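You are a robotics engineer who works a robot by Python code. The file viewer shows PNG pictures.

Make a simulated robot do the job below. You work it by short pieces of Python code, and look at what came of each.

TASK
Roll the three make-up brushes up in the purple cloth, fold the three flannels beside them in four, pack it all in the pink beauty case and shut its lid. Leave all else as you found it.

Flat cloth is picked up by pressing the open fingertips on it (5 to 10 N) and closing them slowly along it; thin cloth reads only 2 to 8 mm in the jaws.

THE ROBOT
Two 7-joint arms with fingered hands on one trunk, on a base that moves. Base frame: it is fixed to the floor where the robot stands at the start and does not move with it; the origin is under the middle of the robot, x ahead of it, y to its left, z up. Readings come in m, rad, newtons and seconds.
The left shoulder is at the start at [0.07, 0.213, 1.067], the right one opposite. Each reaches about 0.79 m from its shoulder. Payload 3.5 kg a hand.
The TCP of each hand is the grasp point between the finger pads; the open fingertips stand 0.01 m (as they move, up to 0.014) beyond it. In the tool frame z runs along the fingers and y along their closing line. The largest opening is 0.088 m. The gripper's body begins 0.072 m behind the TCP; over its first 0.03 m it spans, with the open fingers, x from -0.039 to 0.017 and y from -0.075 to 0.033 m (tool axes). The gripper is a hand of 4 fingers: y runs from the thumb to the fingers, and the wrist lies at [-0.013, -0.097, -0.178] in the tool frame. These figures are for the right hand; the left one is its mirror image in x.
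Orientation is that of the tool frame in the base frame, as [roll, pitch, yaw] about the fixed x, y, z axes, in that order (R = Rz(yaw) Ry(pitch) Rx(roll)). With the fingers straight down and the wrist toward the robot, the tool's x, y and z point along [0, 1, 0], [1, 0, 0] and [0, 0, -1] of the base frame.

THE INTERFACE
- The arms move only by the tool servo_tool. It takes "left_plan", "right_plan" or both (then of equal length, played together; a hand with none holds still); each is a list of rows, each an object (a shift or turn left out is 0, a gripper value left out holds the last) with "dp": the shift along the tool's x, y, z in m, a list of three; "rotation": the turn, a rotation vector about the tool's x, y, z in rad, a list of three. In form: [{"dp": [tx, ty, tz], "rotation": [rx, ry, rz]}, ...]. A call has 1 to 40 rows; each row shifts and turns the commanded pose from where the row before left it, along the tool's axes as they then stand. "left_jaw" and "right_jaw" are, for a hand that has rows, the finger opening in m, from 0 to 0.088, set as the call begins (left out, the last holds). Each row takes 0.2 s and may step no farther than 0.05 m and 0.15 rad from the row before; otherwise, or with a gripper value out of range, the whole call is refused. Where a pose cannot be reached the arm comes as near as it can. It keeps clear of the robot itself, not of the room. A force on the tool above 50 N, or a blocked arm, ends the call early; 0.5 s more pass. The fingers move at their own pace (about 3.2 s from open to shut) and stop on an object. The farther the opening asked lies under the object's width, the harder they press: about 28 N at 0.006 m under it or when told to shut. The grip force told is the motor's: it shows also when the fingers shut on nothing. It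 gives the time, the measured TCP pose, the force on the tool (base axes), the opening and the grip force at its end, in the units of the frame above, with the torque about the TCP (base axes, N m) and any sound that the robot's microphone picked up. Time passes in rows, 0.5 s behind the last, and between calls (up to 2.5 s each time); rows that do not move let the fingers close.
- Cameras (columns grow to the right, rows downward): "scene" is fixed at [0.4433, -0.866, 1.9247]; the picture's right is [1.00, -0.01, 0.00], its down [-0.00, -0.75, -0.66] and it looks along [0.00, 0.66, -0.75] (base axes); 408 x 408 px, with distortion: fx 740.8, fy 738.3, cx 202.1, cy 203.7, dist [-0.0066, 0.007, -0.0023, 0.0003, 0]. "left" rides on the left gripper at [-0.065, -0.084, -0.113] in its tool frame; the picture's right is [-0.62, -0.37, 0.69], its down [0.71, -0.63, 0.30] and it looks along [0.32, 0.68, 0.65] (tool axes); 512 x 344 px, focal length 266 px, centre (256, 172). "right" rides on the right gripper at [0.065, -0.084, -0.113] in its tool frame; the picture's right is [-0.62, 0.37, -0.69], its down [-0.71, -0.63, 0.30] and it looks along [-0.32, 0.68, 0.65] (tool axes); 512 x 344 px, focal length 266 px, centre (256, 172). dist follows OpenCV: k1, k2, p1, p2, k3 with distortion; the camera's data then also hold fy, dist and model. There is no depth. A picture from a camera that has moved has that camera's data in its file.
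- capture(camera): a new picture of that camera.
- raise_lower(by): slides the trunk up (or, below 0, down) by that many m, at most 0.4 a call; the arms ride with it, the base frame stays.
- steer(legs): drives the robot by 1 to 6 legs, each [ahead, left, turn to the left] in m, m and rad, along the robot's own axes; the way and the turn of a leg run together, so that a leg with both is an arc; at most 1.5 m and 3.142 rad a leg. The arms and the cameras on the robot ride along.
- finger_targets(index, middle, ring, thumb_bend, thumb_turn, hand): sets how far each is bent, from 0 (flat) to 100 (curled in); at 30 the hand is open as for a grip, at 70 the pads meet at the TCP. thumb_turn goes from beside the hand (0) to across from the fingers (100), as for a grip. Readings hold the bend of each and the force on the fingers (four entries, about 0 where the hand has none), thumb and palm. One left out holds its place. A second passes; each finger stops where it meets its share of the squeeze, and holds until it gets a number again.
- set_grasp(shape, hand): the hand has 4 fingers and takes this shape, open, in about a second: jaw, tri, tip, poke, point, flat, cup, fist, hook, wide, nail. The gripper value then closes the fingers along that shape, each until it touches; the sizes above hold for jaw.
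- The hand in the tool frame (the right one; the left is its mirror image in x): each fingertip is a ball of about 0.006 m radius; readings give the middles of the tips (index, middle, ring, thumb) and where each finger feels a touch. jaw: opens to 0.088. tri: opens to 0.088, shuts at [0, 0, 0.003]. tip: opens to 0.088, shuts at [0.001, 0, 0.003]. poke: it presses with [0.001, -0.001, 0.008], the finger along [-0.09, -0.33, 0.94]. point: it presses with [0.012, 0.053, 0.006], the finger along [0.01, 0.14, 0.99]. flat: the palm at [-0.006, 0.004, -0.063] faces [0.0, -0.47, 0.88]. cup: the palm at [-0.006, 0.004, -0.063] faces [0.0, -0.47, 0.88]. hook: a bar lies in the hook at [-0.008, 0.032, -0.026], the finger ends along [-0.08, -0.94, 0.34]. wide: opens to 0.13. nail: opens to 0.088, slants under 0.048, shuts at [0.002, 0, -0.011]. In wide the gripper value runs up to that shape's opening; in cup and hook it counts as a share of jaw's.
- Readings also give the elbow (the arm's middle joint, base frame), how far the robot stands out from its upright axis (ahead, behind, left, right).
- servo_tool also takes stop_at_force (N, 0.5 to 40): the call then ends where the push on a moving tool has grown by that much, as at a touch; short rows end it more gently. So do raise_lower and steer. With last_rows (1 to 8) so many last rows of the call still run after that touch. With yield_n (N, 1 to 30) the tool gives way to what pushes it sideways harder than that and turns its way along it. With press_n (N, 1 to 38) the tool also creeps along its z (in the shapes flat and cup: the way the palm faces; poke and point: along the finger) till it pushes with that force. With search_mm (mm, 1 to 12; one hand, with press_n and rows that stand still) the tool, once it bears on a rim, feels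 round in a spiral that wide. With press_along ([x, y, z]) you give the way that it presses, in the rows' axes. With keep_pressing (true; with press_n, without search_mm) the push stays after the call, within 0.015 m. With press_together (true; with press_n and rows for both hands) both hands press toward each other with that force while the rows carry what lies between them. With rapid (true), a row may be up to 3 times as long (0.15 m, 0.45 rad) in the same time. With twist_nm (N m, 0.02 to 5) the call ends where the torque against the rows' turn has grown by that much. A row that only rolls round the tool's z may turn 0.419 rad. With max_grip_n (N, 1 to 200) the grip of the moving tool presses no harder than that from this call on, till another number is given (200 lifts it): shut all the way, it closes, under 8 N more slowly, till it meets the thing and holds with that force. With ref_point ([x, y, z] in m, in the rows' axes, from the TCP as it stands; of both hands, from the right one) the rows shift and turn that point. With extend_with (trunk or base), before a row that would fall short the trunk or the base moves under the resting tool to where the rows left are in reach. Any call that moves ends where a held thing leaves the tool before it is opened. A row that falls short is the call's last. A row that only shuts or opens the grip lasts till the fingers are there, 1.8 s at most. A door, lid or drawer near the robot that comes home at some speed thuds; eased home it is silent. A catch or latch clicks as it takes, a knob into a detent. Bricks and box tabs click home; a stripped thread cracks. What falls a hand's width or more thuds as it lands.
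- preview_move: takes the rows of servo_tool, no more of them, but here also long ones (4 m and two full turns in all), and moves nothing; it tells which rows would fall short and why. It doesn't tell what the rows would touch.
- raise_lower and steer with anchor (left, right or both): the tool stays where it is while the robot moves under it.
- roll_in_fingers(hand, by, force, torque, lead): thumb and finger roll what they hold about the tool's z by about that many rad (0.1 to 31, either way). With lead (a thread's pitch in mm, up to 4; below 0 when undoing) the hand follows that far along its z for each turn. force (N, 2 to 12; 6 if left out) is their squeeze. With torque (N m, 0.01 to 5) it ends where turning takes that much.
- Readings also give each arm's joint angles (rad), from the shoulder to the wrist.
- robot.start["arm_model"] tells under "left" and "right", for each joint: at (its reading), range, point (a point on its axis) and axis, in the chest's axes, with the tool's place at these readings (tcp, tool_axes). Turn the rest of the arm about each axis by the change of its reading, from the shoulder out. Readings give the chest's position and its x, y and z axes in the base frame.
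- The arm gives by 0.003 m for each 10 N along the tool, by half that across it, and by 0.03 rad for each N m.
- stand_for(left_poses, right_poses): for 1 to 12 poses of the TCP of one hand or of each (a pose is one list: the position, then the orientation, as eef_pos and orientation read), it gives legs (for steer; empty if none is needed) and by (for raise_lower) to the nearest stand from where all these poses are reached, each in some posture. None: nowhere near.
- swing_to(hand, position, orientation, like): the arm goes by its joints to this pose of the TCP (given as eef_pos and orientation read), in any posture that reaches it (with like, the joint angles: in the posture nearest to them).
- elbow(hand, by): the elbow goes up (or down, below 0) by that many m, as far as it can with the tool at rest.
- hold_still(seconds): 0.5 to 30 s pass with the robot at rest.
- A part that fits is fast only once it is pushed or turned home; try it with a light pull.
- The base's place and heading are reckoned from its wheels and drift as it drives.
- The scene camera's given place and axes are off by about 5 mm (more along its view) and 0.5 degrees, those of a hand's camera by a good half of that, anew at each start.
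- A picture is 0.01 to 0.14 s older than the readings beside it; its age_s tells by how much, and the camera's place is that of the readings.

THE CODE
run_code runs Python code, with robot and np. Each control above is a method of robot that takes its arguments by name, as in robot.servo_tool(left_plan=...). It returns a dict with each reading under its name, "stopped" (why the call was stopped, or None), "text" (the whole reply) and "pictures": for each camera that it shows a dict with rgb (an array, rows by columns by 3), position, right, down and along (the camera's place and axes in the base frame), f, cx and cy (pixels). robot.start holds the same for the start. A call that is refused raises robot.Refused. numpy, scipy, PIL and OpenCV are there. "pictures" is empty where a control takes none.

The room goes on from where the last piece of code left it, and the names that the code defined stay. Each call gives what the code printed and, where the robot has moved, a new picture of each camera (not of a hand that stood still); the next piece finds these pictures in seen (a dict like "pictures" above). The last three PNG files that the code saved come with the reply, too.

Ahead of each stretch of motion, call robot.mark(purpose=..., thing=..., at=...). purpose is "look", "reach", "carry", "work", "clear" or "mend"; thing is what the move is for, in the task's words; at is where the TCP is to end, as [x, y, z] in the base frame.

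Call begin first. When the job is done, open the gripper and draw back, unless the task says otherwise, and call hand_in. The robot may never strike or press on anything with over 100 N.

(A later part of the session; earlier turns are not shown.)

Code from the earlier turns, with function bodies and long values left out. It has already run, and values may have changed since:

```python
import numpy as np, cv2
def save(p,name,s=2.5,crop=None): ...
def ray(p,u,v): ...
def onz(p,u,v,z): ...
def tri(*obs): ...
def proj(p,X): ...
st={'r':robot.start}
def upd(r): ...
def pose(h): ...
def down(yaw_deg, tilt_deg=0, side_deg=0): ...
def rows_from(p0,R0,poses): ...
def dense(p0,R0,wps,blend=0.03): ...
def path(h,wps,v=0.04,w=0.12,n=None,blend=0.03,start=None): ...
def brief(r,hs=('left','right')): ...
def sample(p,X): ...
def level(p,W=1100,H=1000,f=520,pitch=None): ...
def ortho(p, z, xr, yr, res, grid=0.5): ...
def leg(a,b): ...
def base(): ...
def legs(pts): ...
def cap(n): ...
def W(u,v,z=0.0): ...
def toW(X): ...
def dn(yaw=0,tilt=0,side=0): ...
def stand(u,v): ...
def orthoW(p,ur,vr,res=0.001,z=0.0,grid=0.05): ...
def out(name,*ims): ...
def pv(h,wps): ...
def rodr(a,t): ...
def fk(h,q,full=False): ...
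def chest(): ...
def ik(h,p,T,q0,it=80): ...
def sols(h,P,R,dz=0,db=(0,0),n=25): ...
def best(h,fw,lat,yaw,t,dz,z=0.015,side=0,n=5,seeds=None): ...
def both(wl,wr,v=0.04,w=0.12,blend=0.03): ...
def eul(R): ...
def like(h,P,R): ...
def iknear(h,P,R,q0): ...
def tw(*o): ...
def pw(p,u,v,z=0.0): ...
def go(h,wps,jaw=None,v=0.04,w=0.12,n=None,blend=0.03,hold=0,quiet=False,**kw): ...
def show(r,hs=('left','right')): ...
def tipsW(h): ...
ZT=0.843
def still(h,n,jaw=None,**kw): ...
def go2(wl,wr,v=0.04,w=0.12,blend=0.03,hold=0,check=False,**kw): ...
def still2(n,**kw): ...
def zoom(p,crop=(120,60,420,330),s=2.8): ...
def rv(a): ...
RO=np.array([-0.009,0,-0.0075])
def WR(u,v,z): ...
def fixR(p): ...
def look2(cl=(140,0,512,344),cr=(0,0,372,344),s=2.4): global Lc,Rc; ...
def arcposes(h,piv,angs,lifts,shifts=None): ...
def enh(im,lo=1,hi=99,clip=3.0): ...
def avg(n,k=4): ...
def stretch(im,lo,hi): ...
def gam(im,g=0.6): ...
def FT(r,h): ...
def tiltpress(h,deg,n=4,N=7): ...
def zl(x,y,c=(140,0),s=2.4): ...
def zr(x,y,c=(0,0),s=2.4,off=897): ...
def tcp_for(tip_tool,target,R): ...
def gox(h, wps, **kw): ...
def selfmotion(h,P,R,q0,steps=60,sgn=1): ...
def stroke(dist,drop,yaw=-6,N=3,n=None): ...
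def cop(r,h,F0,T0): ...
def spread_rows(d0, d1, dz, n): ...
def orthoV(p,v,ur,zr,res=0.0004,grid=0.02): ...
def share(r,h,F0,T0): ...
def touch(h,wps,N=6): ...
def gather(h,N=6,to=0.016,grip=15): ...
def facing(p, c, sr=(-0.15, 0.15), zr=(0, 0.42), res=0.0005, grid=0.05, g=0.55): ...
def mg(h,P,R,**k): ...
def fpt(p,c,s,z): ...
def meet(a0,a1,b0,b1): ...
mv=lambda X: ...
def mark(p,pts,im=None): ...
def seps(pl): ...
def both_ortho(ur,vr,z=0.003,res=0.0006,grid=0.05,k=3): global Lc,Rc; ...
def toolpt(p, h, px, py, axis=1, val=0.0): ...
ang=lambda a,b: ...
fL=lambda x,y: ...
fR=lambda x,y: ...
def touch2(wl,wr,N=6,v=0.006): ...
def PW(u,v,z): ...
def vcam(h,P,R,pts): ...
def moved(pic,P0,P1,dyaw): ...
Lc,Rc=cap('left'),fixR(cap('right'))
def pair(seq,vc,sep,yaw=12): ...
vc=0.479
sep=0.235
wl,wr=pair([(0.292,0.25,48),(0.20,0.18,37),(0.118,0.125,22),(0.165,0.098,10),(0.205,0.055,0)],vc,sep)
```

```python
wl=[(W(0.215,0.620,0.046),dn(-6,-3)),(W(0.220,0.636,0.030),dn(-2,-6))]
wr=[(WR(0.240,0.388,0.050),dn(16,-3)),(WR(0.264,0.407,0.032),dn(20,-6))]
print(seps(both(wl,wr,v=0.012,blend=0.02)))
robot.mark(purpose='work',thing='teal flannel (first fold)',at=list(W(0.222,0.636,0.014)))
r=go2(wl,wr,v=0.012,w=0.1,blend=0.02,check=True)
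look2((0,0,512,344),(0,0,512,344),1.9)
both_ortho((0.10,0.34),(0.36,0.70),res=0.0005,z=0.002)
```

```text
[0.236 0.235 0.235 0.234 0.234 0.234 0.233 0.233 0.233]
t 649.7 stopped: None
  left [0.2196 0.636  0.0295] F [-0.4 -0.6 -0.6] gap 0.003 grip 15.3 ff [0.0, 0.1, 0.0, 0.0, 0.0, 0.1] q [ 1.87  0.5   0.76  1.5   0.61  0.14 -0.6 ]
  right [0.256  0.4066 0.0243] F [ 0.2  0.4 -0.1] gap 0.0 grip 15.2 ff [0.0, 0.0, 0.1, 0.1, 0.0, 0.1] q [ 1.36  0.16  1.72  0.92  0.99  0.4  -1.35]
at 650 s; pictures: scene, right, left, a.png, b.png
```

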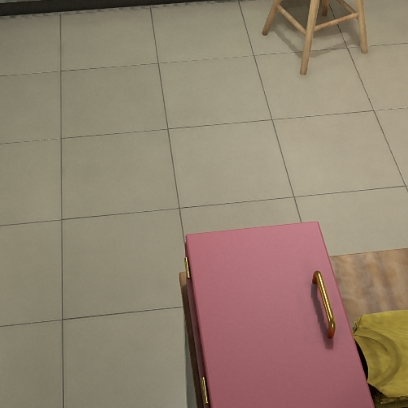

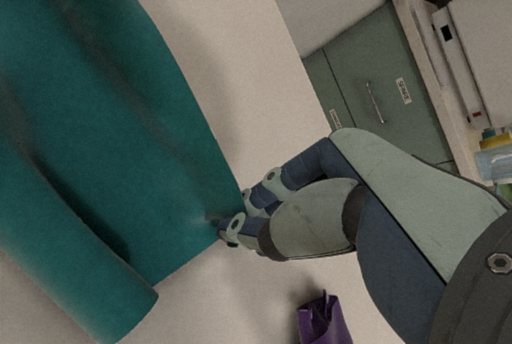

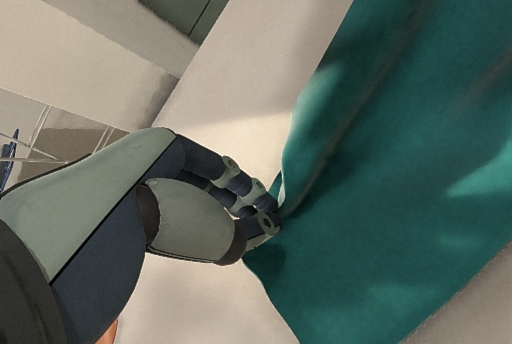

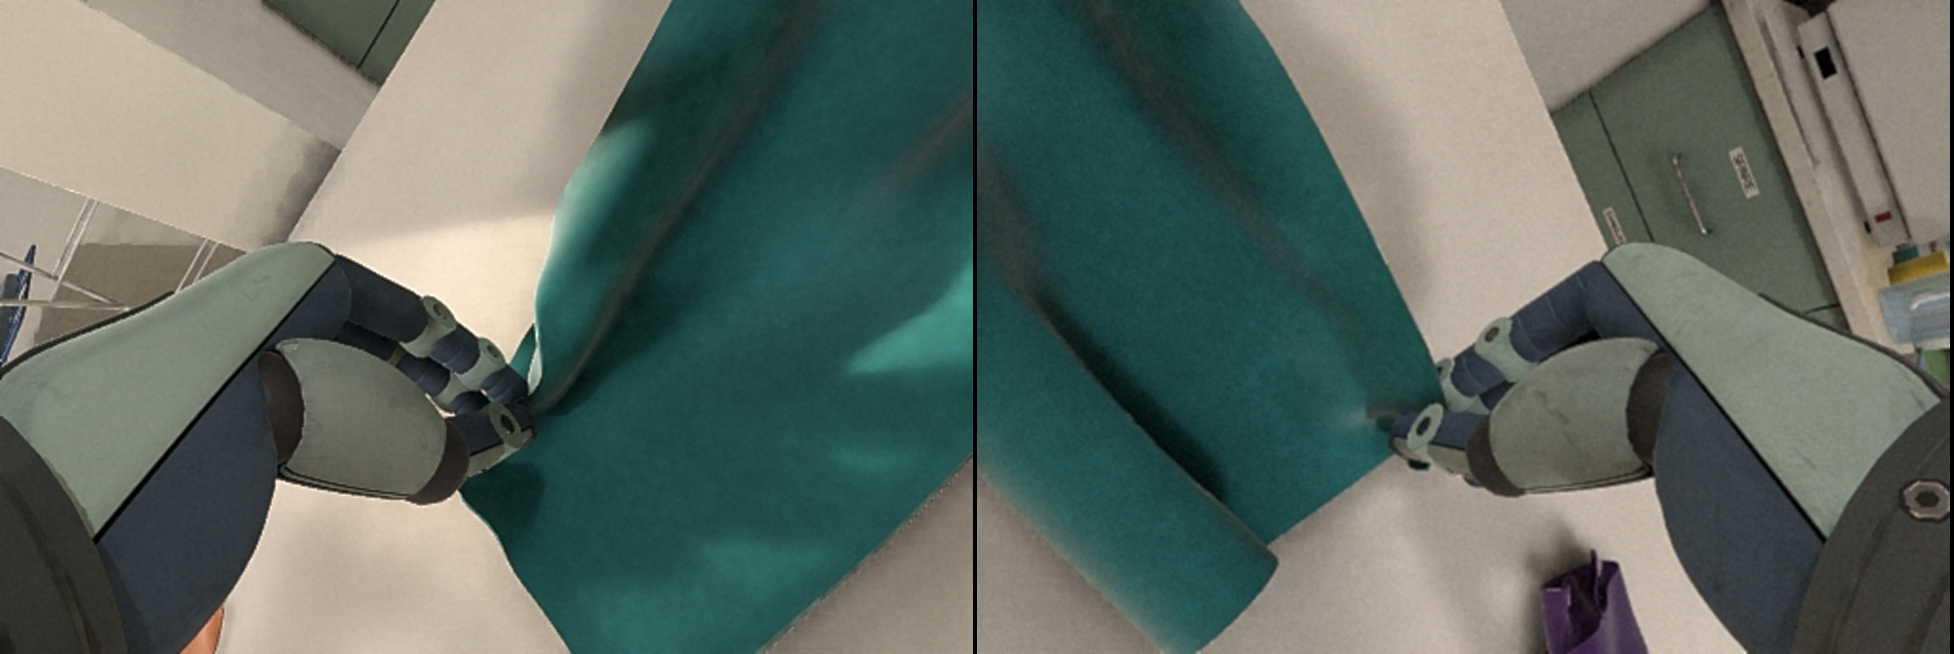

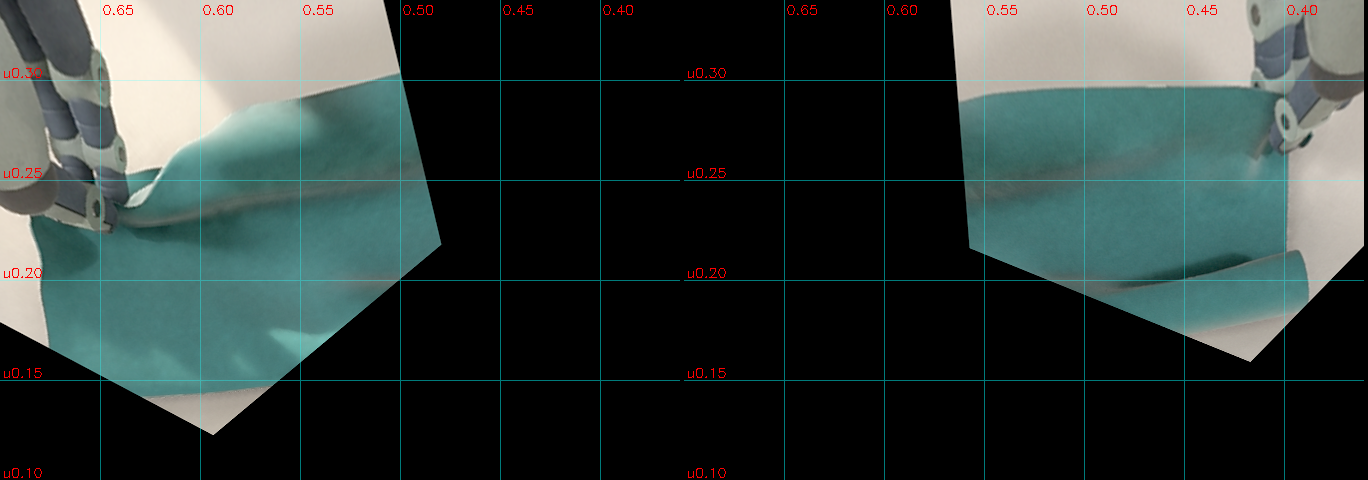

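```python
wl=[(W(0.223,0.636,0.014),dn(-2,-8))];wr=[(WR(0.268,0.407,0.015),dn(20,-8))]
r=go2(wl,wr,v=0.008,check=True,stop_at_force=4)
robot.mark(purpose='clear',thing='teal flannel',at=list(W(0.20,0.66,0.09)))
z=[{'dp':[0,0,0]}]*3
r=upd(robot.servo_tool(left_plan=z,right_plan=z,left_jaw=0.022,right_jaw=0.022))
wl=[(W(0.223,0.645,0.045),dn(-4,-6)),(W(0.20,0.67,0.09),dn(-40,-3)),(W(0.19,0.665,0.10),dn(-72,0))]
wr=[(WR(0.268,0.397,0.045),dn(20,-6)),(WR(0.235,0.37,0.11),dn(35,0)),(WR(0.20,0.35,0.14),dn(50,3))]
print(seps(both(wl,wr)))
r=go2(wl,wr,v=0.025,w=0.13,blend=0.02,check=True,left_jaw=0.045)
look2((0,0,512,344),(0,0,512,344),1.9)
both_ortho((0.10,0.34),(0.36,0.70),res=0.0005,z=0.005)
```

```text
t 651.3 stopped: None
  left [0.2231 0.6353 0.0148] F [-0.4 -0.2 -0.1] gap 0.003 grip 15.1 ff [0.1, 0.0, 0.0, 0.0, 0.1, 0.0] q [ 1.83  0.46  0.76  1.42  0.61  0.09 -0.6 ]
  right [0.2589 0.4074 0.0077] F [0.4 0.2 0.4] gap 0.0 grip 15.0 ff [0.1, 0.0, 0.0, 0.0, 0.0, 0.0] q [ 1.36  0.09  1.7   0.78  0.97  0.34 -1.4 ]
[0.24  0.252 0.262 0.272 0.281 0.29  0.299 0.304 0.307 0.31  0.313 0.316 0.318]
t 655.6 stopped: None
  left [0.1896 0.6651 0.1001] F [-0.1 -0.1 -0.9] gap 0.0435 grip 0.0 ff [0.0, 0.1, 0.1, 0.1, 0.1, 0.0] q [ 2.05  0.65  0.53  1.37  0.16 -0.73 -1.7 ]
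  right [0.1904 0.3494 0.1332] F [0.9 0.3 0.1] gap 0.0232 grip 0.2 ff [0.0, 0.1, 0.1, 0.0, 0.0, 0.0] q [ 1.43  0.62  1.89  1.55  1.1   0.13 -1.61]
at 656 s; pictures: scene, right, left, a.png, b.png
```

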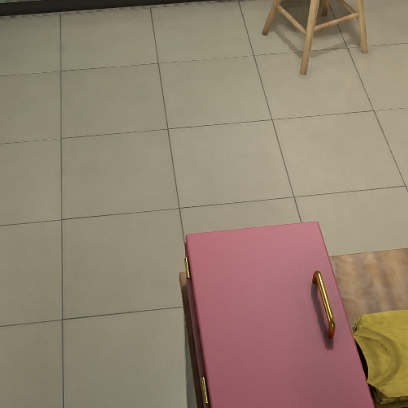

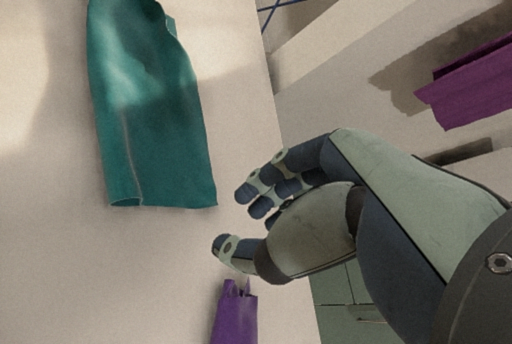

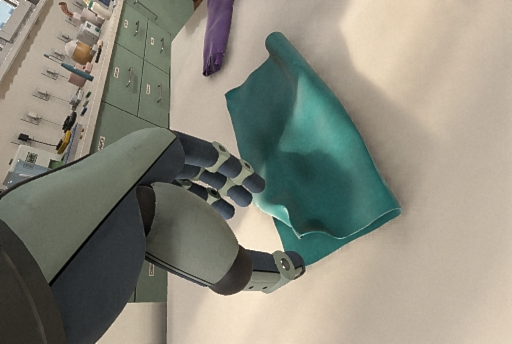

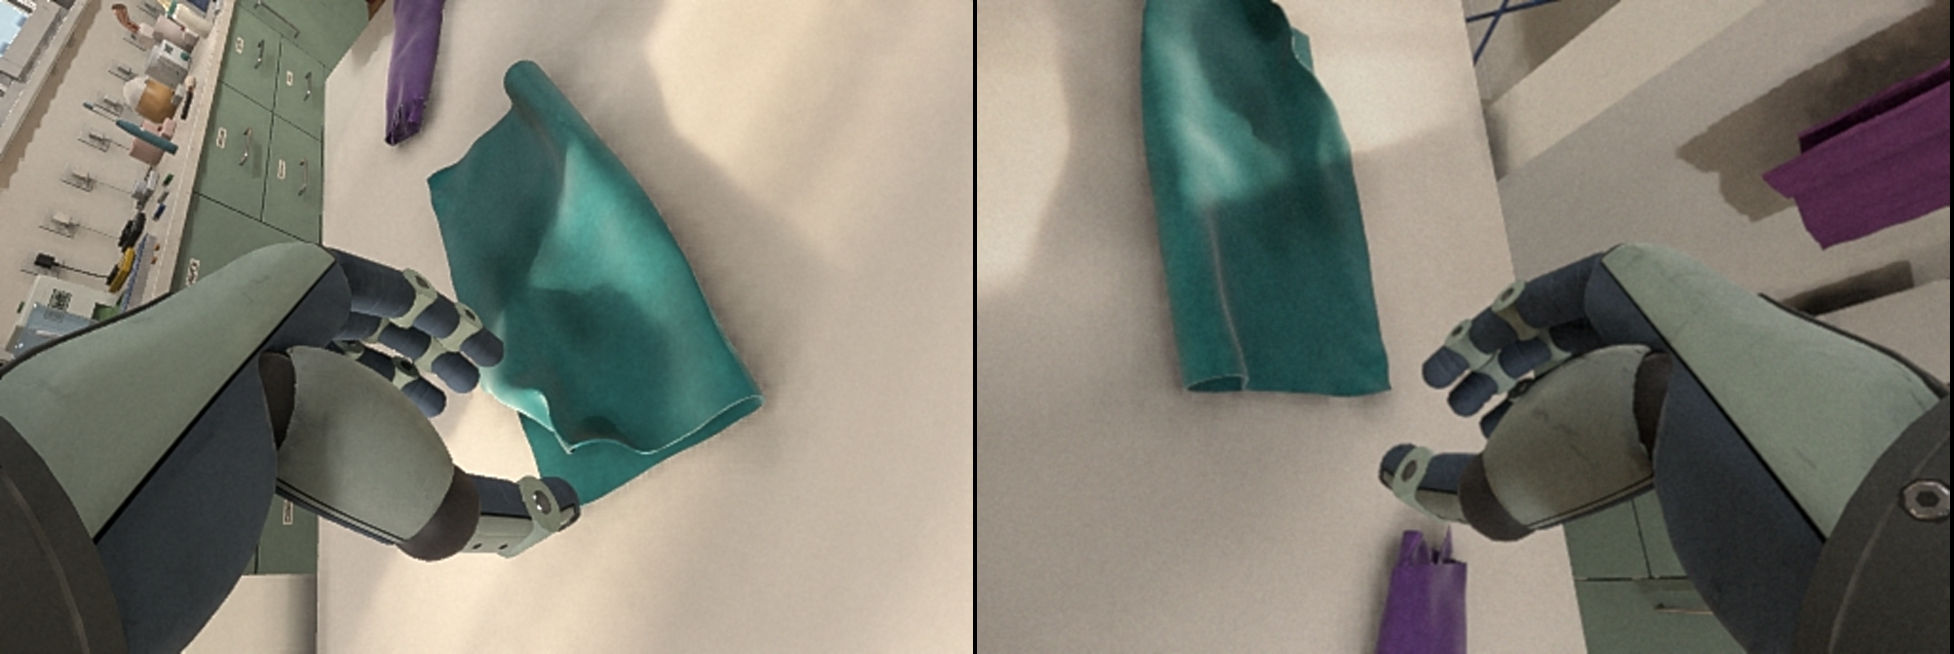

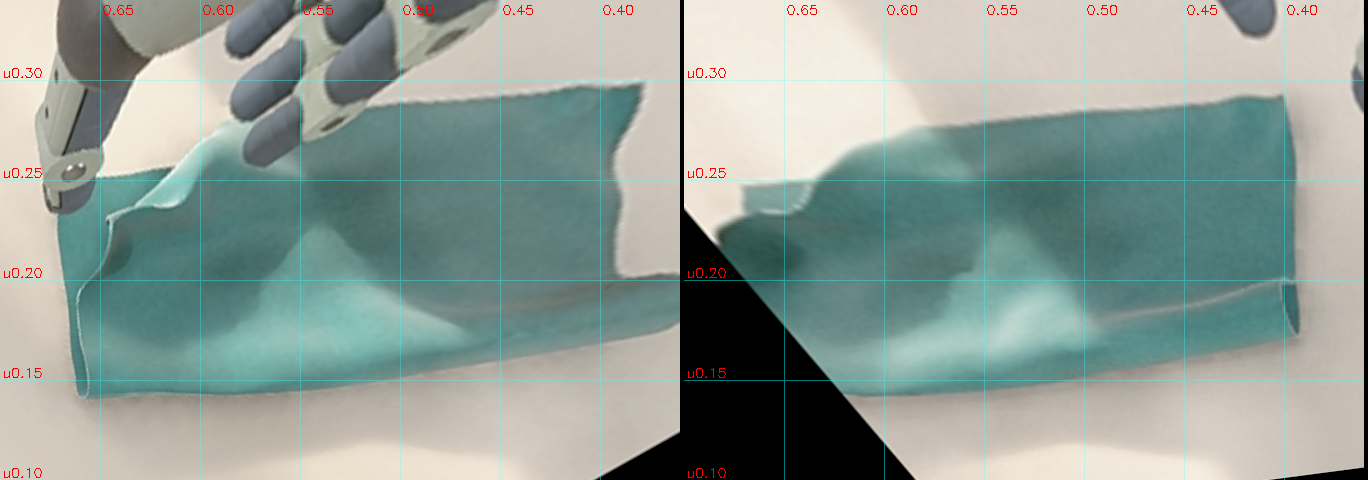

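```python
Lc=avg('left',6);Rc=avg('right',6)
out('a.png',gam(zoom(Lc,(240,180,410,290),7),0.5))
out('b.png',gam(zoom(Rc,(80,0,200,90),7),0.5),gam(zoom(Rc,(95,150,235,230),7),0.5))
```

```text
at 656 s; pictures: a.png, b.png
```

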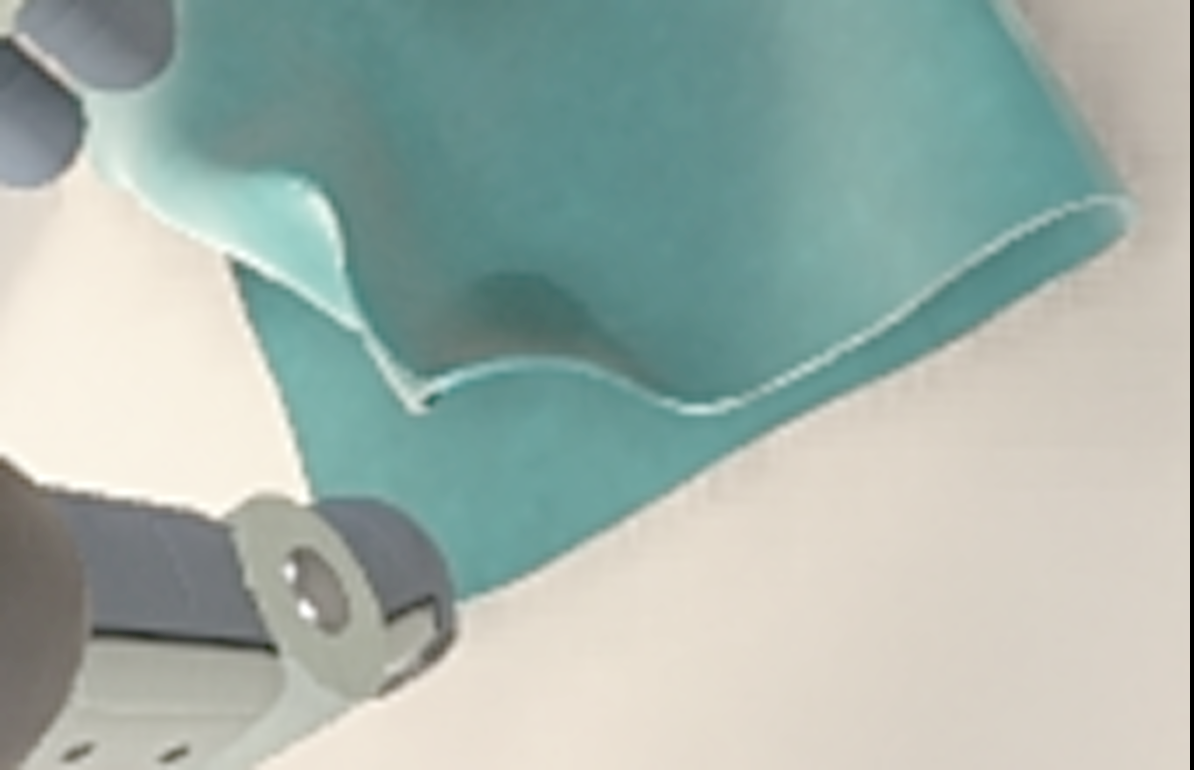

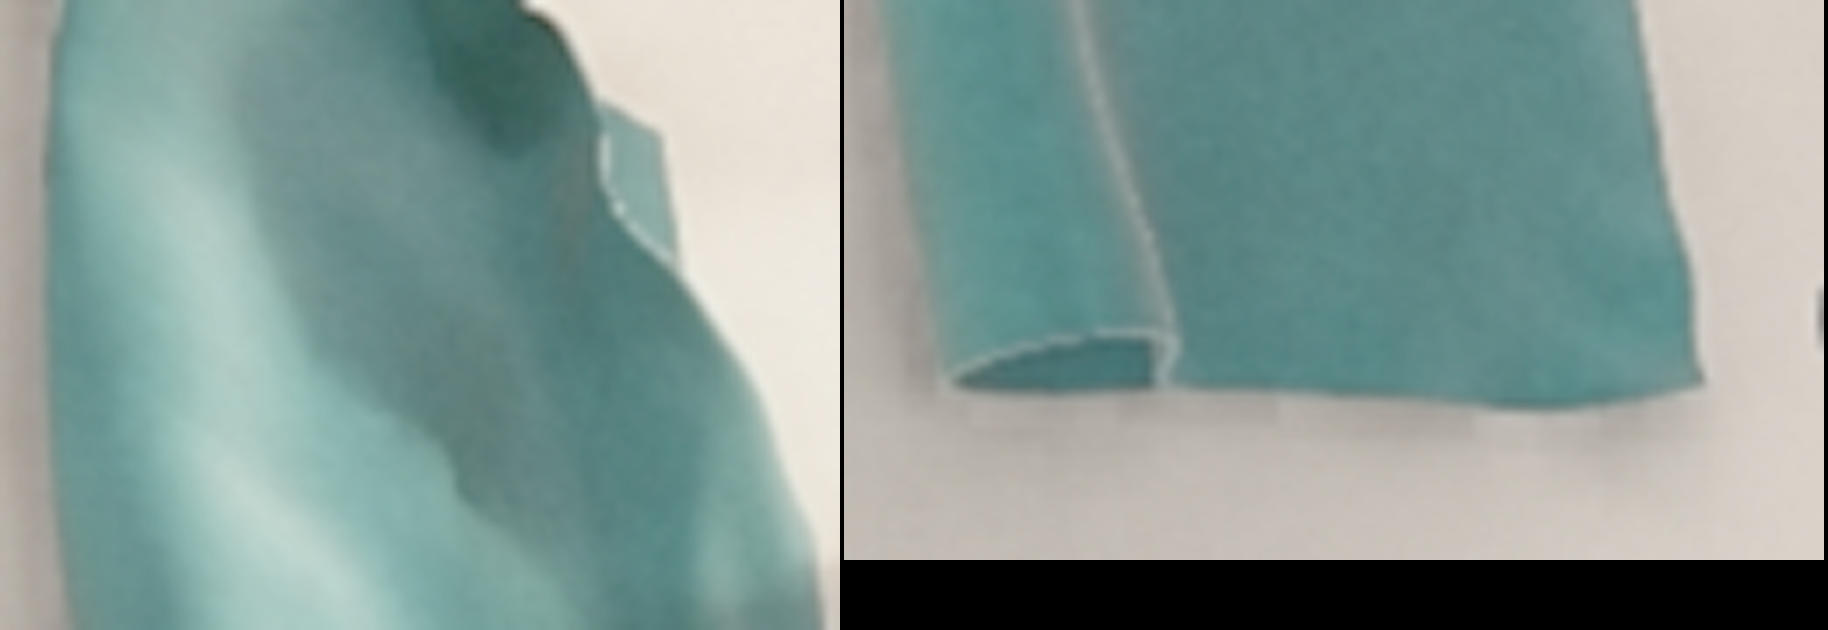

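```python
L1,R1=Lc,Rc
for P,R in ((W(0.225,0.70,0.035),dn(-75,35)),(W(0.225,0.66,0.02),dn(-80,40)),(W(0.2,0.66,0.01),dn(-80,0)),(W(0.23,0.42,0.02),dn(-80,-10)),(W(0.23,0.42,0.01),dn(-80,0))):
    print(mg('left',P,R),vcam('left',P,R,[(0.23,0.64,0.01)]))
for P,R in ((WR(0.235,0.42,0.01),dn(97,0)),(WR(0.205,0.64,0.02),dn(97,0)),(WR(0.205,0.64,0.02),dn(90,20)),(WR(0.235,0.42,0.01),dn(75,0))):
    print(mg('right',P,R))
```

```text
(0.37, array([ 1.17,  0.56,  1.35,  0.3 , -0.22, -1.46, -1.79])) ([[305, 190]], array([0.13, 0.81, 0.08]))
None ([[282, 216]], array([0.14, 0.78, 0.05]))
(0.96, array([ 1.71,  0.56,  0.66,  1.06,  0.15, -0.83, -1.9 ])) ([[228, 217]], array([0.12, 0.73, 0.12]))
(0.26, array([ 1.57, -0.14,  0.81,  0.54,  0.52, -0.81, -1.74])) ([[751, 1234]], array([0.16, 0.47, 0.15]))
(0.42, array([ 1.54,  0.02,  0.95,  0.71,  0.4 , -0.7 , -1.78])) ([[1287, 3291]], array([0.15, 0.49, 0.12]))
(0.35, array([ 1.46, -0.05,  0.59,  0.43, -0.1 , -1.09, -1.6 ]))
None
None
(0.56, array([ 1.5 ,  0.16,  1.16,  0.84,  0.58, -0.52, -1.91]))
at 656 s; pictures: none, as the robot has not moved
```

```python
def mgs(h,u,v,z,R,du=0,dv=0):
    m=mg(h,(W if h=='left' else WR)(u-du,v-dv,z),R);return m and (m[0],float(m[1][3]))
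for du,dv in ((0.03,0.0),(0.03,0.05),(0.03,0.10)):
    print(du,dv,[mgs('left',*p,R,du,dv) for p,R in (((0.215,0.66,0.015),dn(-70,42)),((0.26,0.65,0.015),dn(-70,42)),((0.195,0.645,0.01),dn(-81,0)),((0.235,0.42,0.02),dn(-81,-10)),((0.215,0.53,0.13),dn(-81,-5)))])
print(base(),toW(np.r_[base()[:2],ZT]),st['r']['text'][-900:])
```

```text
0.03 0.0 [(0.96, 0.97), (0.34, 0.28), (1.02, 1.3), (0.3, 0.92), (0.79, 1.35)]
0.03 0.05 [(0.38, 0.84), (0.51, 0.44), (1.0, 1.34), (0.19, 0.74), (0.7, 1.25)]
0.03 0.1 [(0.76, 1.11), (0.93, 0.87), (0.76, 1.37), None, (0.59, 1.21)]
[ 1.2427 -0.7852 -3.01  ] [-0.3747  0.4306 -0.    ] 0.9762]
right_orientation: [3.094, -0.004, -0.576]
right_force: [-0.9, -0.4, 0.1]
right_ft_torque: [0.05, -0.08, 0.06]
right_finger_gap: 0.0232
right_gripper_force: 0.2
right_shape: jaw
right_bend: [60.0, 60.0, 60.0, 59.0, 100.0]
right_finger forces: [0.0, 0.1, 0.1, 0.0, 0.0, 0.0]
right_fingertips: [[0.0049, 0.0167, 0.0031], [-0.0085, 0.0174, 0.0028], [-0.0228, 0.0167, 0.0], [0.0, -0.0179, 0.0017]]
right_joint angles: [1.428, 0.625, 1.892, 1.553, 1.105, 0.127, -1.606]
right_elbow: [0.877, -0.4659, 1.1589]
left joints allow a turn about the tool's z of: [1.396, -2.967]
right joints allow a turn about the tool's z of: [2.094, -0.873]
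trunk travel left (down, up): [-0.75, 0.09]
robot x, y, heading: [1.2427, -0.7852, -3.01]
stands out: [0.62, 0.26, 0.46, 0.44]
chest position: [1.2405, -0.786, 1.1858]
chest axes: [[-0.9918, -0.128, -0.0039], [0.128, -0.9918, -0.0002], [-0.0038, -0.0007, 1.0]]
at 656 s; pictures: none, as the robot has not moved
```

```python
robot.mark(purpose='reach',thing='teal flannel (left end)',at=list(W(0.205,0.695,0.035)))
wl=[(W(0.205,0.695,0.038),dn(-68,33))]
print(robot.preview_move(left_plan=path('left',wl,v=0.02))['text'][:200])
r=go('left',wl,v=0.02,jaw=0.045)
Lc=avg('left',6)
out('a.png',gam(level(Lc,1500,900,1300,0.45),0.5))
```

```text
every row is in reach
left fingertips at the last pose, as now bent (base frame): [[0.693, -1.096, 0.893], [0.68, -1.103, 0.893], [0.668, -1.111, 0.897], [0.712, -1.14, 0.863]]
t 658.0 stopped: None
  left [0.2047 0.6944 0.0376] F [ 0.2  0.4 -1.1] gap 0.0435 grip 0.1 ff [0.2, 0.1, 0.0, 0.0, 0.0, 0.0] q [ 1.34  0.86  1.04  0.96 -0.42 -0.98 -1.64]
at 658 s; pictures: scene, left, a.png
```

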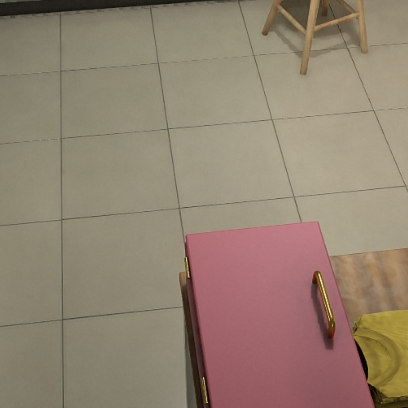

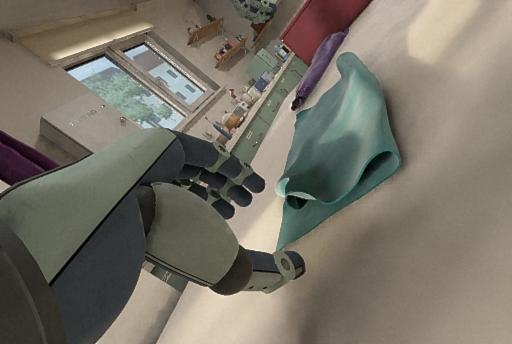

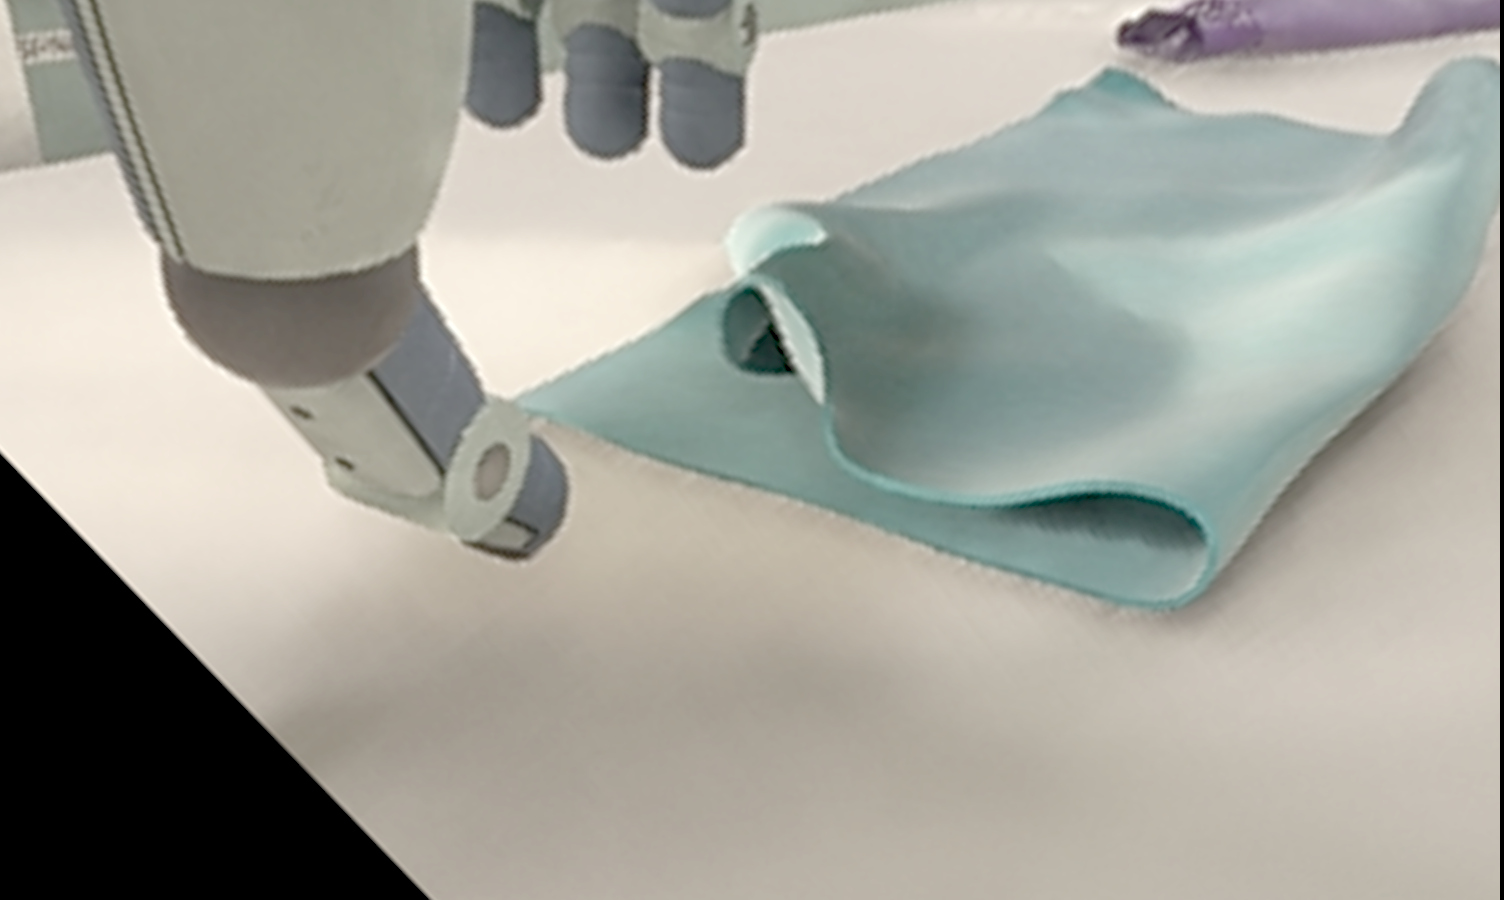

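```python
def lpx(p,x,y,Wd=1500,H=900,f=1300,pitch=0.45):
    a=np.array(p['along']);h=a[:2]/np.linalg.norm(a[:2]);a=np.r_[h*np.cos(pitch),-np.sin(pitch)]
    rt=np.cross(a,[0,0,1]);rt/=np.linalg.norm(rt);d=np.cross(a,rt)
    return tuple(proj(p,np.array(p['position'])+a+(x-Wd/2)/f*rt+(y-H/2)/f*d))
print('crease end',tw((L1,300,237.9),(Lc,*lpx(Lc,755,282))))
print('hook',tw((L1,240+340/7,180+240/7),(Lc,*lpx(Lc,825,240))))
print('valley',tw((L1,240+700/7,180+412/7),(Lc,*lpx(Lc,880,485))))
print('bottom corner',pw(Lc,*lpx(Lc,518,403),0.002),'loop',pw(Lc,*lpx(Lc,1170,605),0.002),'ear low',pw(Lc,*lpx(Lc,770,372),0.004))
print(mg('left',W(0.232,0.632,0.02),dn(15,0)),mg('left',W(0.24,0.64,0.02),dn(0,40)))
```

```text
crease end (array([0.2176, 0.6536, 0.0242]), [0.001, 0.001])
hook (array([0.2231, 0.6295, 0.0241]), [0.0007, 0.0007])
valley (array([0.1917, 0.6595, 0.0021]), [0.0031, 0.0031])
bottom corner [0.2486 0.6743 0.002 ] loop [0.144  0.6614 0.002 ] ear low [0.2237 0.6415 0.004 ]
(0.65, array([ 1.92,  0.25,  0.52,  1.49,  0.59,  0.24, -0.05])) (0.8, array([ 1.68,  0.42,  0.28,  1.64, -0.67,  1.1 , -1.03]))
at 658 s; pictures: none, as the robot has not moved
```

```python
robot.mark(purpose='mend',thing='teal flannel (tucked corner)',at=list(W(0.219,0.640,0.019)))
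wl=[(W(0.212,0.665,0.055),dn(-30,12)),(W(0.219,0.641,0.045),dn(-3,0)),(W(0.219,0.640,0.0185),dn(0,0))]
r=go('left',wl,v=0.018,w=0.13,jaw=0.034,blend=0.012)
r=still('left',7,jaw=0,max_grip_n=10)
wl=[(W(0.217,0.641,0.045),dn(0,10)),(W(0.225,0.643,0.052),dn(0,36))]
r=go('left',wl,v=0.015,blend=0.01)
look2((130,100,400,344),(40,0,300,230),3.6)
```

```text
t 661.7 stopped: None
  left [0.2194 0.6407 0.0189] F [-0.4 -0.1 -0.8] gap 0.0335 grip 0.1 ff [0.0, 0.0, 0.0, 0.0, 0.0, 0.0] q [ 1.72  0.64  0.98  1.57  0.66  0.4  -0.71]
t 665.1 stopped: None
  left [0.2195 0.6407 0.0189] F [-0.4 -0.2 -0.9] gap 0.0 grip 10.5 ff [0.0, 0.0, 0.1, 0.0, 0.0, 0.0] q [ 1.72  0.64  0.98  1.57  0.66  0.4  -0.71]
t 667.0 stopped: None
  left [0.2248 0.6429 0.052 ] F [-0.3 -0.3 -0.7] gap 0.0 grip 10.2 ff [0.0, 0.0, 0.0, 0.0, 0.0, 0.1] q [ 1.7   0.7   0.56  1.83 -0.56  1.   -1.31]
at 667 s; pictures: scene, left, a.png
```

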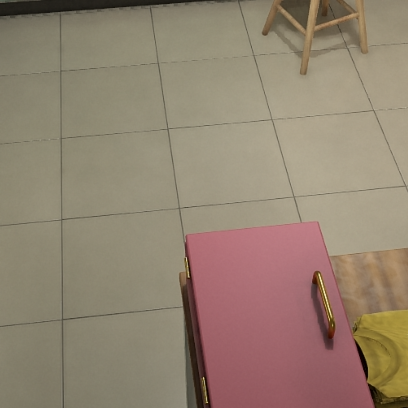

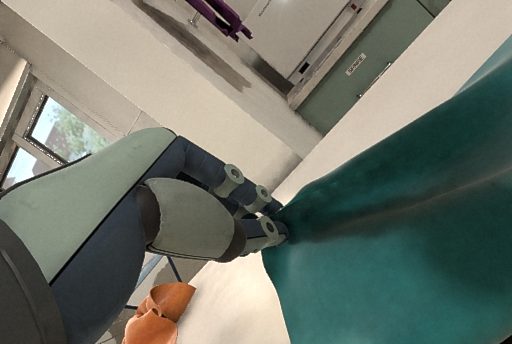

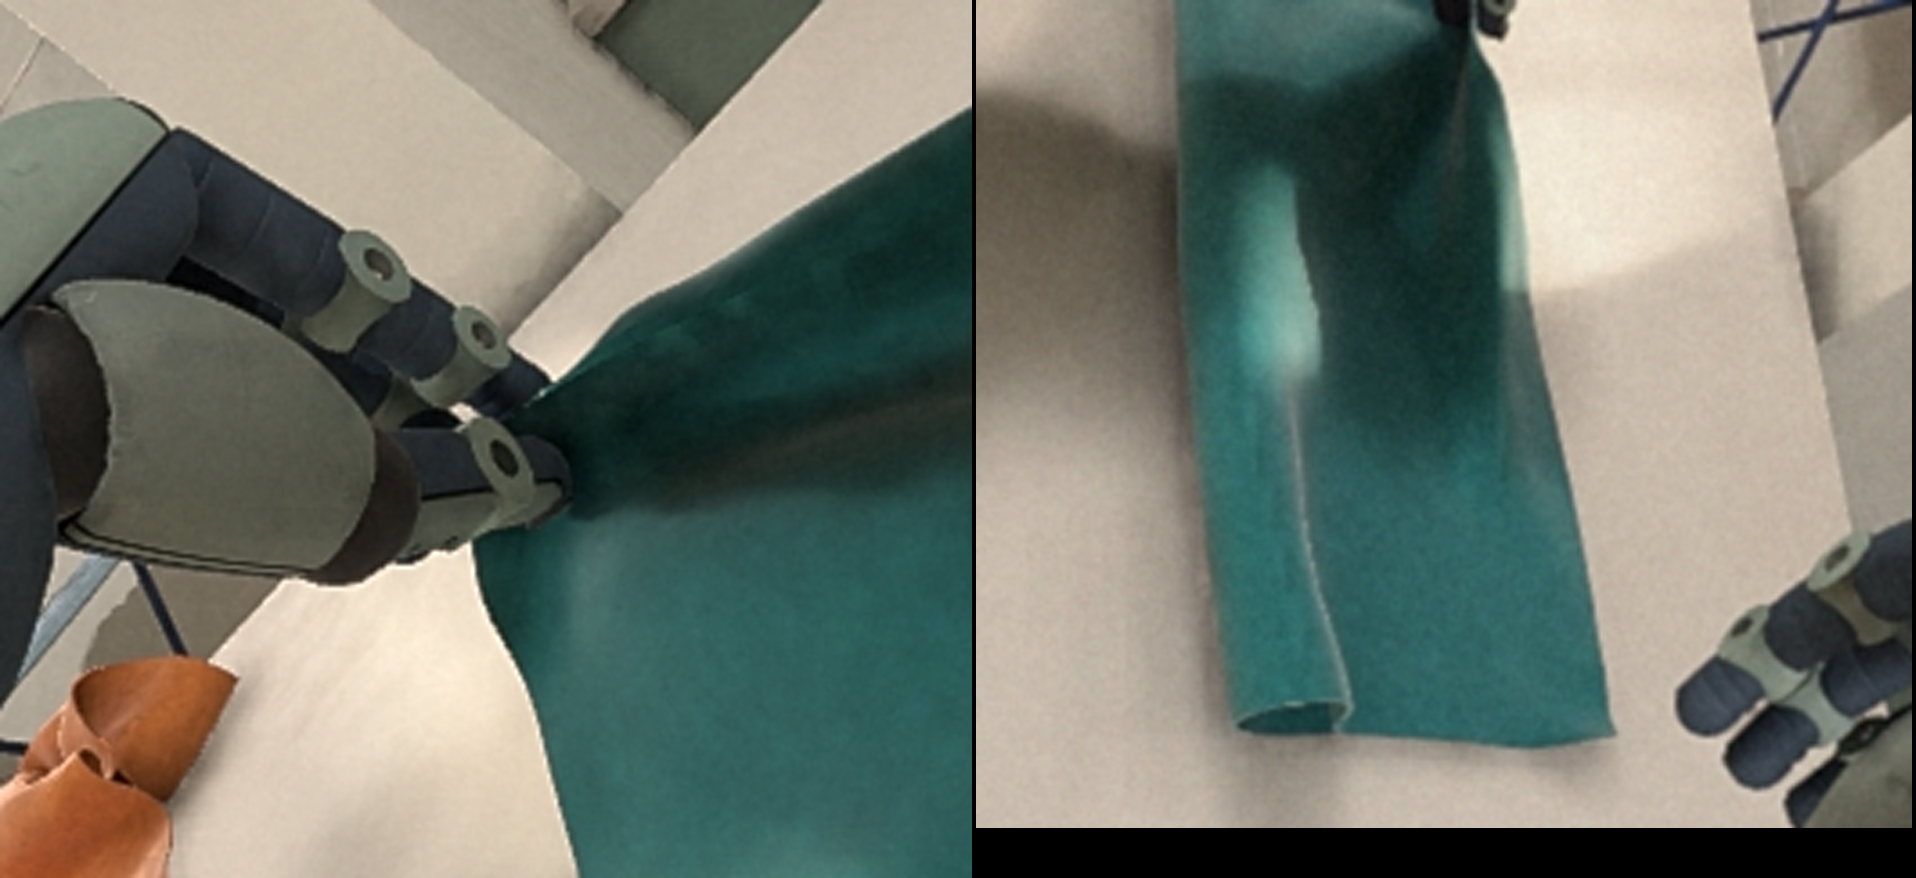

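```python
pts=[(0.225,0.643,0.052),(0.25,0.66,0.0),(0.2,0.63,0.02)]
for P,R in ((WR(0.31,0.42,0.10),dn(60,15)),(WR(0.32,0.42,0.08),dn(65,20)),(WR(0.30,0.44,0.08),dn(70,22)),(WR(0.33,0.42,0.1),dn(55,25))):
    print(vcam('right',P,R,pts),mg('right',P,R))
```

```text
([[124, -8], [122, 40], [74, 3]], array([0.19, 0.36, 0.18])) (0.63, array([ 1.54,  0.23,  1.29,  0.79,  0.43, -0.48, -1.72]))
([[137, -7], [131, 44], [87, 0]], array([0.2 , 0.34, 0.15])) (0.54, array([ 1.48,  0.14,  1.03,  0.56,  0.03, -0.71, -1.51]))
([[165, 36], [155, 80], [120, 42]], array([0.19, 0.35, 0.15])) (0.54, array([ 1.51,  0.14,  0.83,  0.63, -0.27, -0.7 , -1.29]))
([[54, -22], [55, 35], [-11, -13]], array([0.2 , 0.36, 0.16])) (0.57, array([ 1.62,  0.17,  0.63,  0.8 , -0.39, -0.36, -1.02]))
at 667 s; pictures: none, as the robot has not moved
```

```python
wl=[(W(0.195,0.63,0.068),dn(0,25)),(W(0.160,0.612,0.070),dn(0,12))]
wr=[(WR(0.28,0.44,0.08),dn(70,22))]
robot.mark(purpose='mend',thing='teal flannel (tucked corner)',at=list(wl[-1][0]))
r=go2(wl,wr,v=0.018,check=True)
Lc=avg('left',3);Rc=avg('right',6)
out('a.png',gam(zoom(Rc,(20,0,260,200),5),0.5),gam(zoom(Lc,(200,100,400,344),3.6),0.5))
```

```text
t 669.8 stopped: None
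  left [0.1604 0.6115 0.0703] F [-0.3 -0.2 -1. ] gap 0.0 grip 9.6 ff [0.0, 0.1, 0.0, 0.1, 0.0, 0.1] q [ 1.76  0.78  1.09  2.03  0.8   0.82 -0.53]
  right [0.2722 0.4406 0.0728] F [0.6 0.9 0.7] gap 0.0232 grip 0.1 ff [0.0, 0.0, 0.0, 0.0, 0.0, 0.0] q [ 1.33  0.25  1.77  0.76  0.71 -0.44 -2.24]
at 670 s; pictures: scene, right, left, a.png
```

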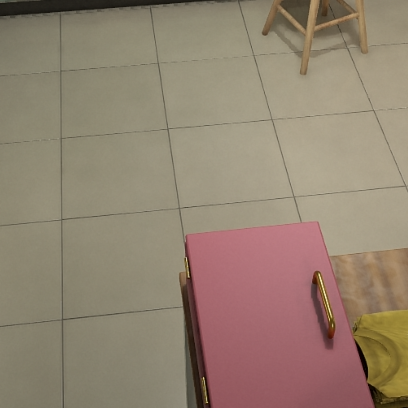

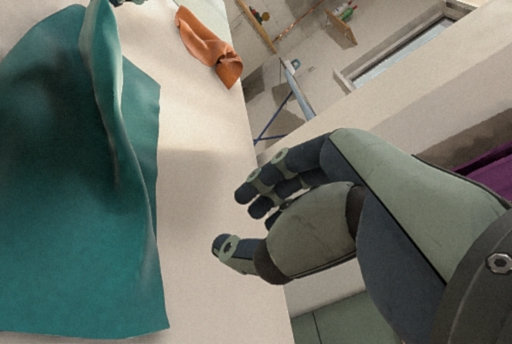

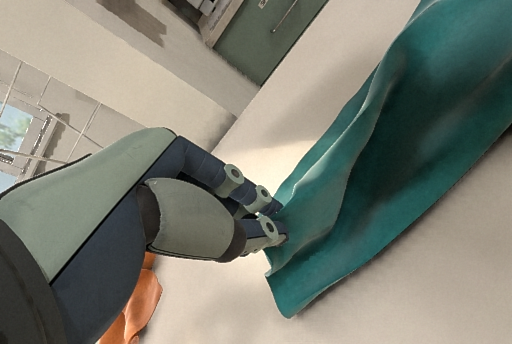

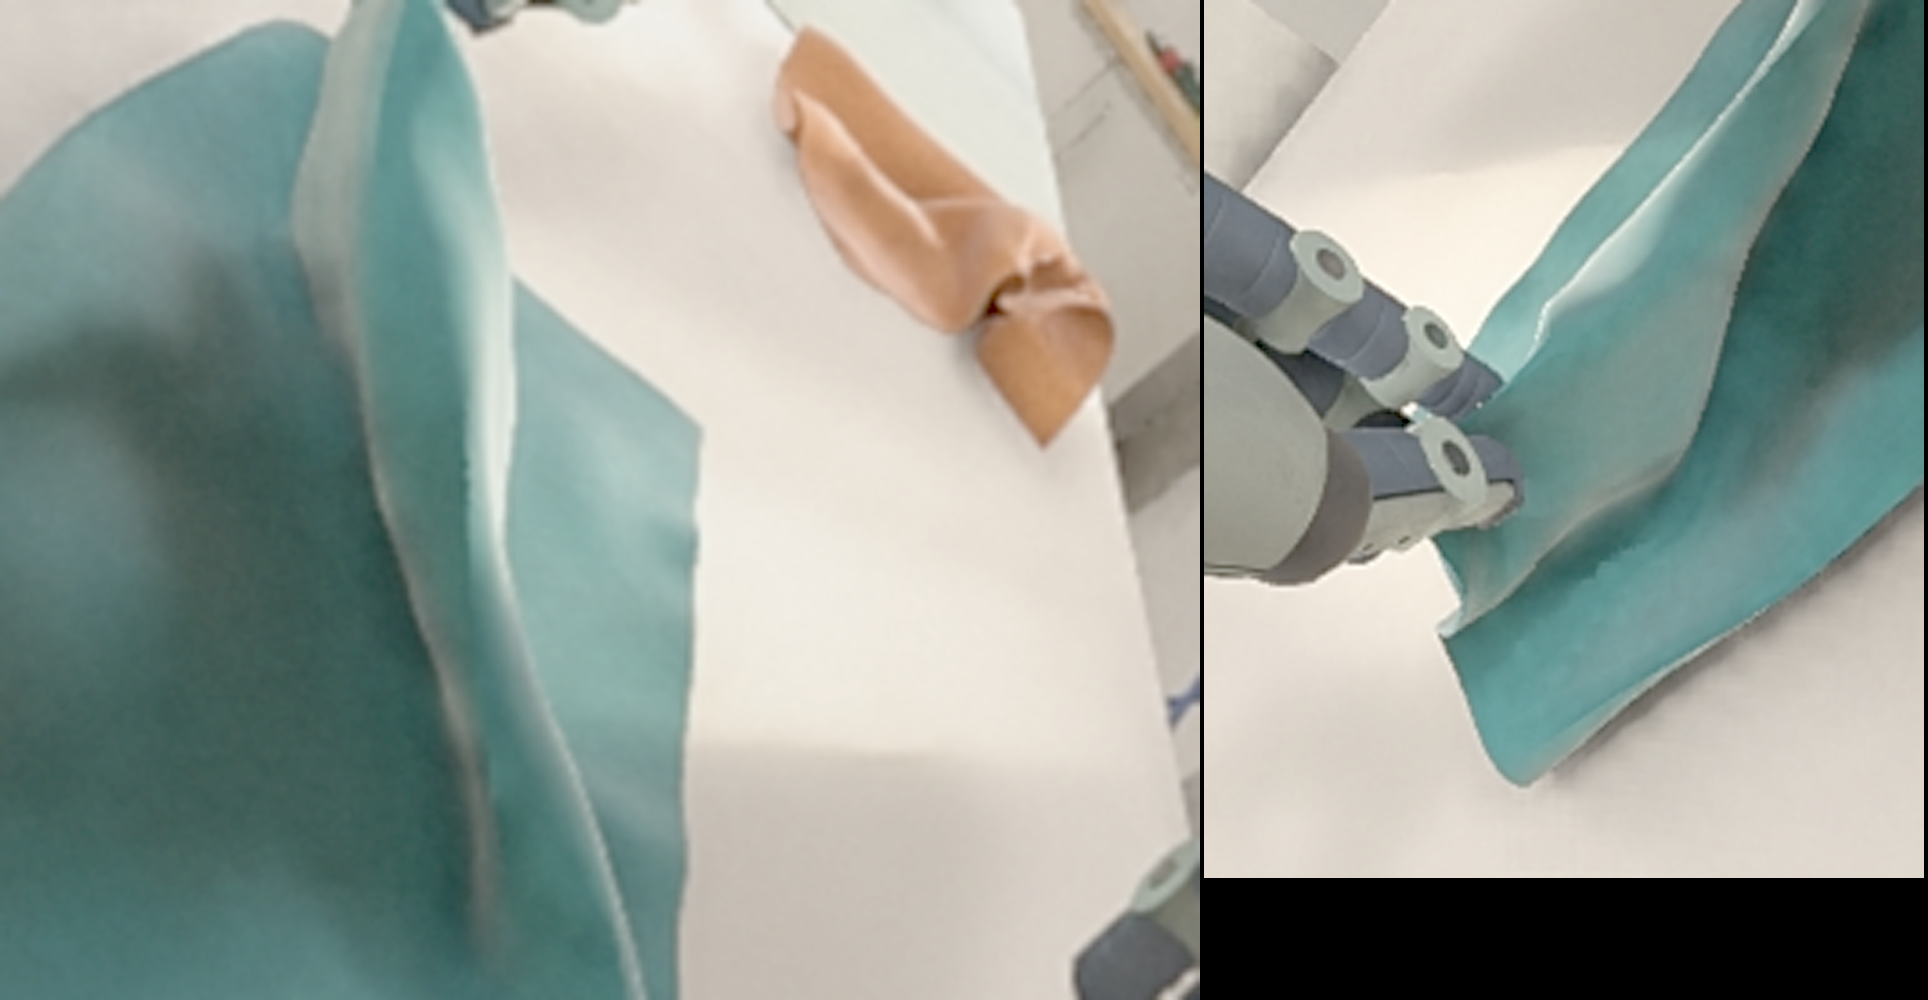

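```python
wl=[(W(0.195,0.622,0.066),dn(-8,52))]
print(robot.preview_move(left_plan=path('left',wl,v=0.02))['text'][:100])
r=go('left',wl,v=0.02)
Lc=avg('left',3);Rc=avg('right',6)
out('a.png',gam(zoom(Rc,(40,0,240,160),6),0.5),gam(zoom(Lc,(200,100,400,344),3.6),0.5))
```

```text
every row is in reach
left fingertips at the last pose, as now bent (base frame): [[0.697, -1.04, 0.
t 671.9 stopped: None
  left [0.1946 0.6218 0.0657] F [ 0.   0.3 -1.5] gap 0.0 grip 9.7 ff [0.0, 0.0, 0.0, 0.0, 0.0, 0.0] q [ 1.36  0.7   0.6   1.77 -1.4   0.76 -2.04]
at 672 s; pictures: scene, left, a.png
```

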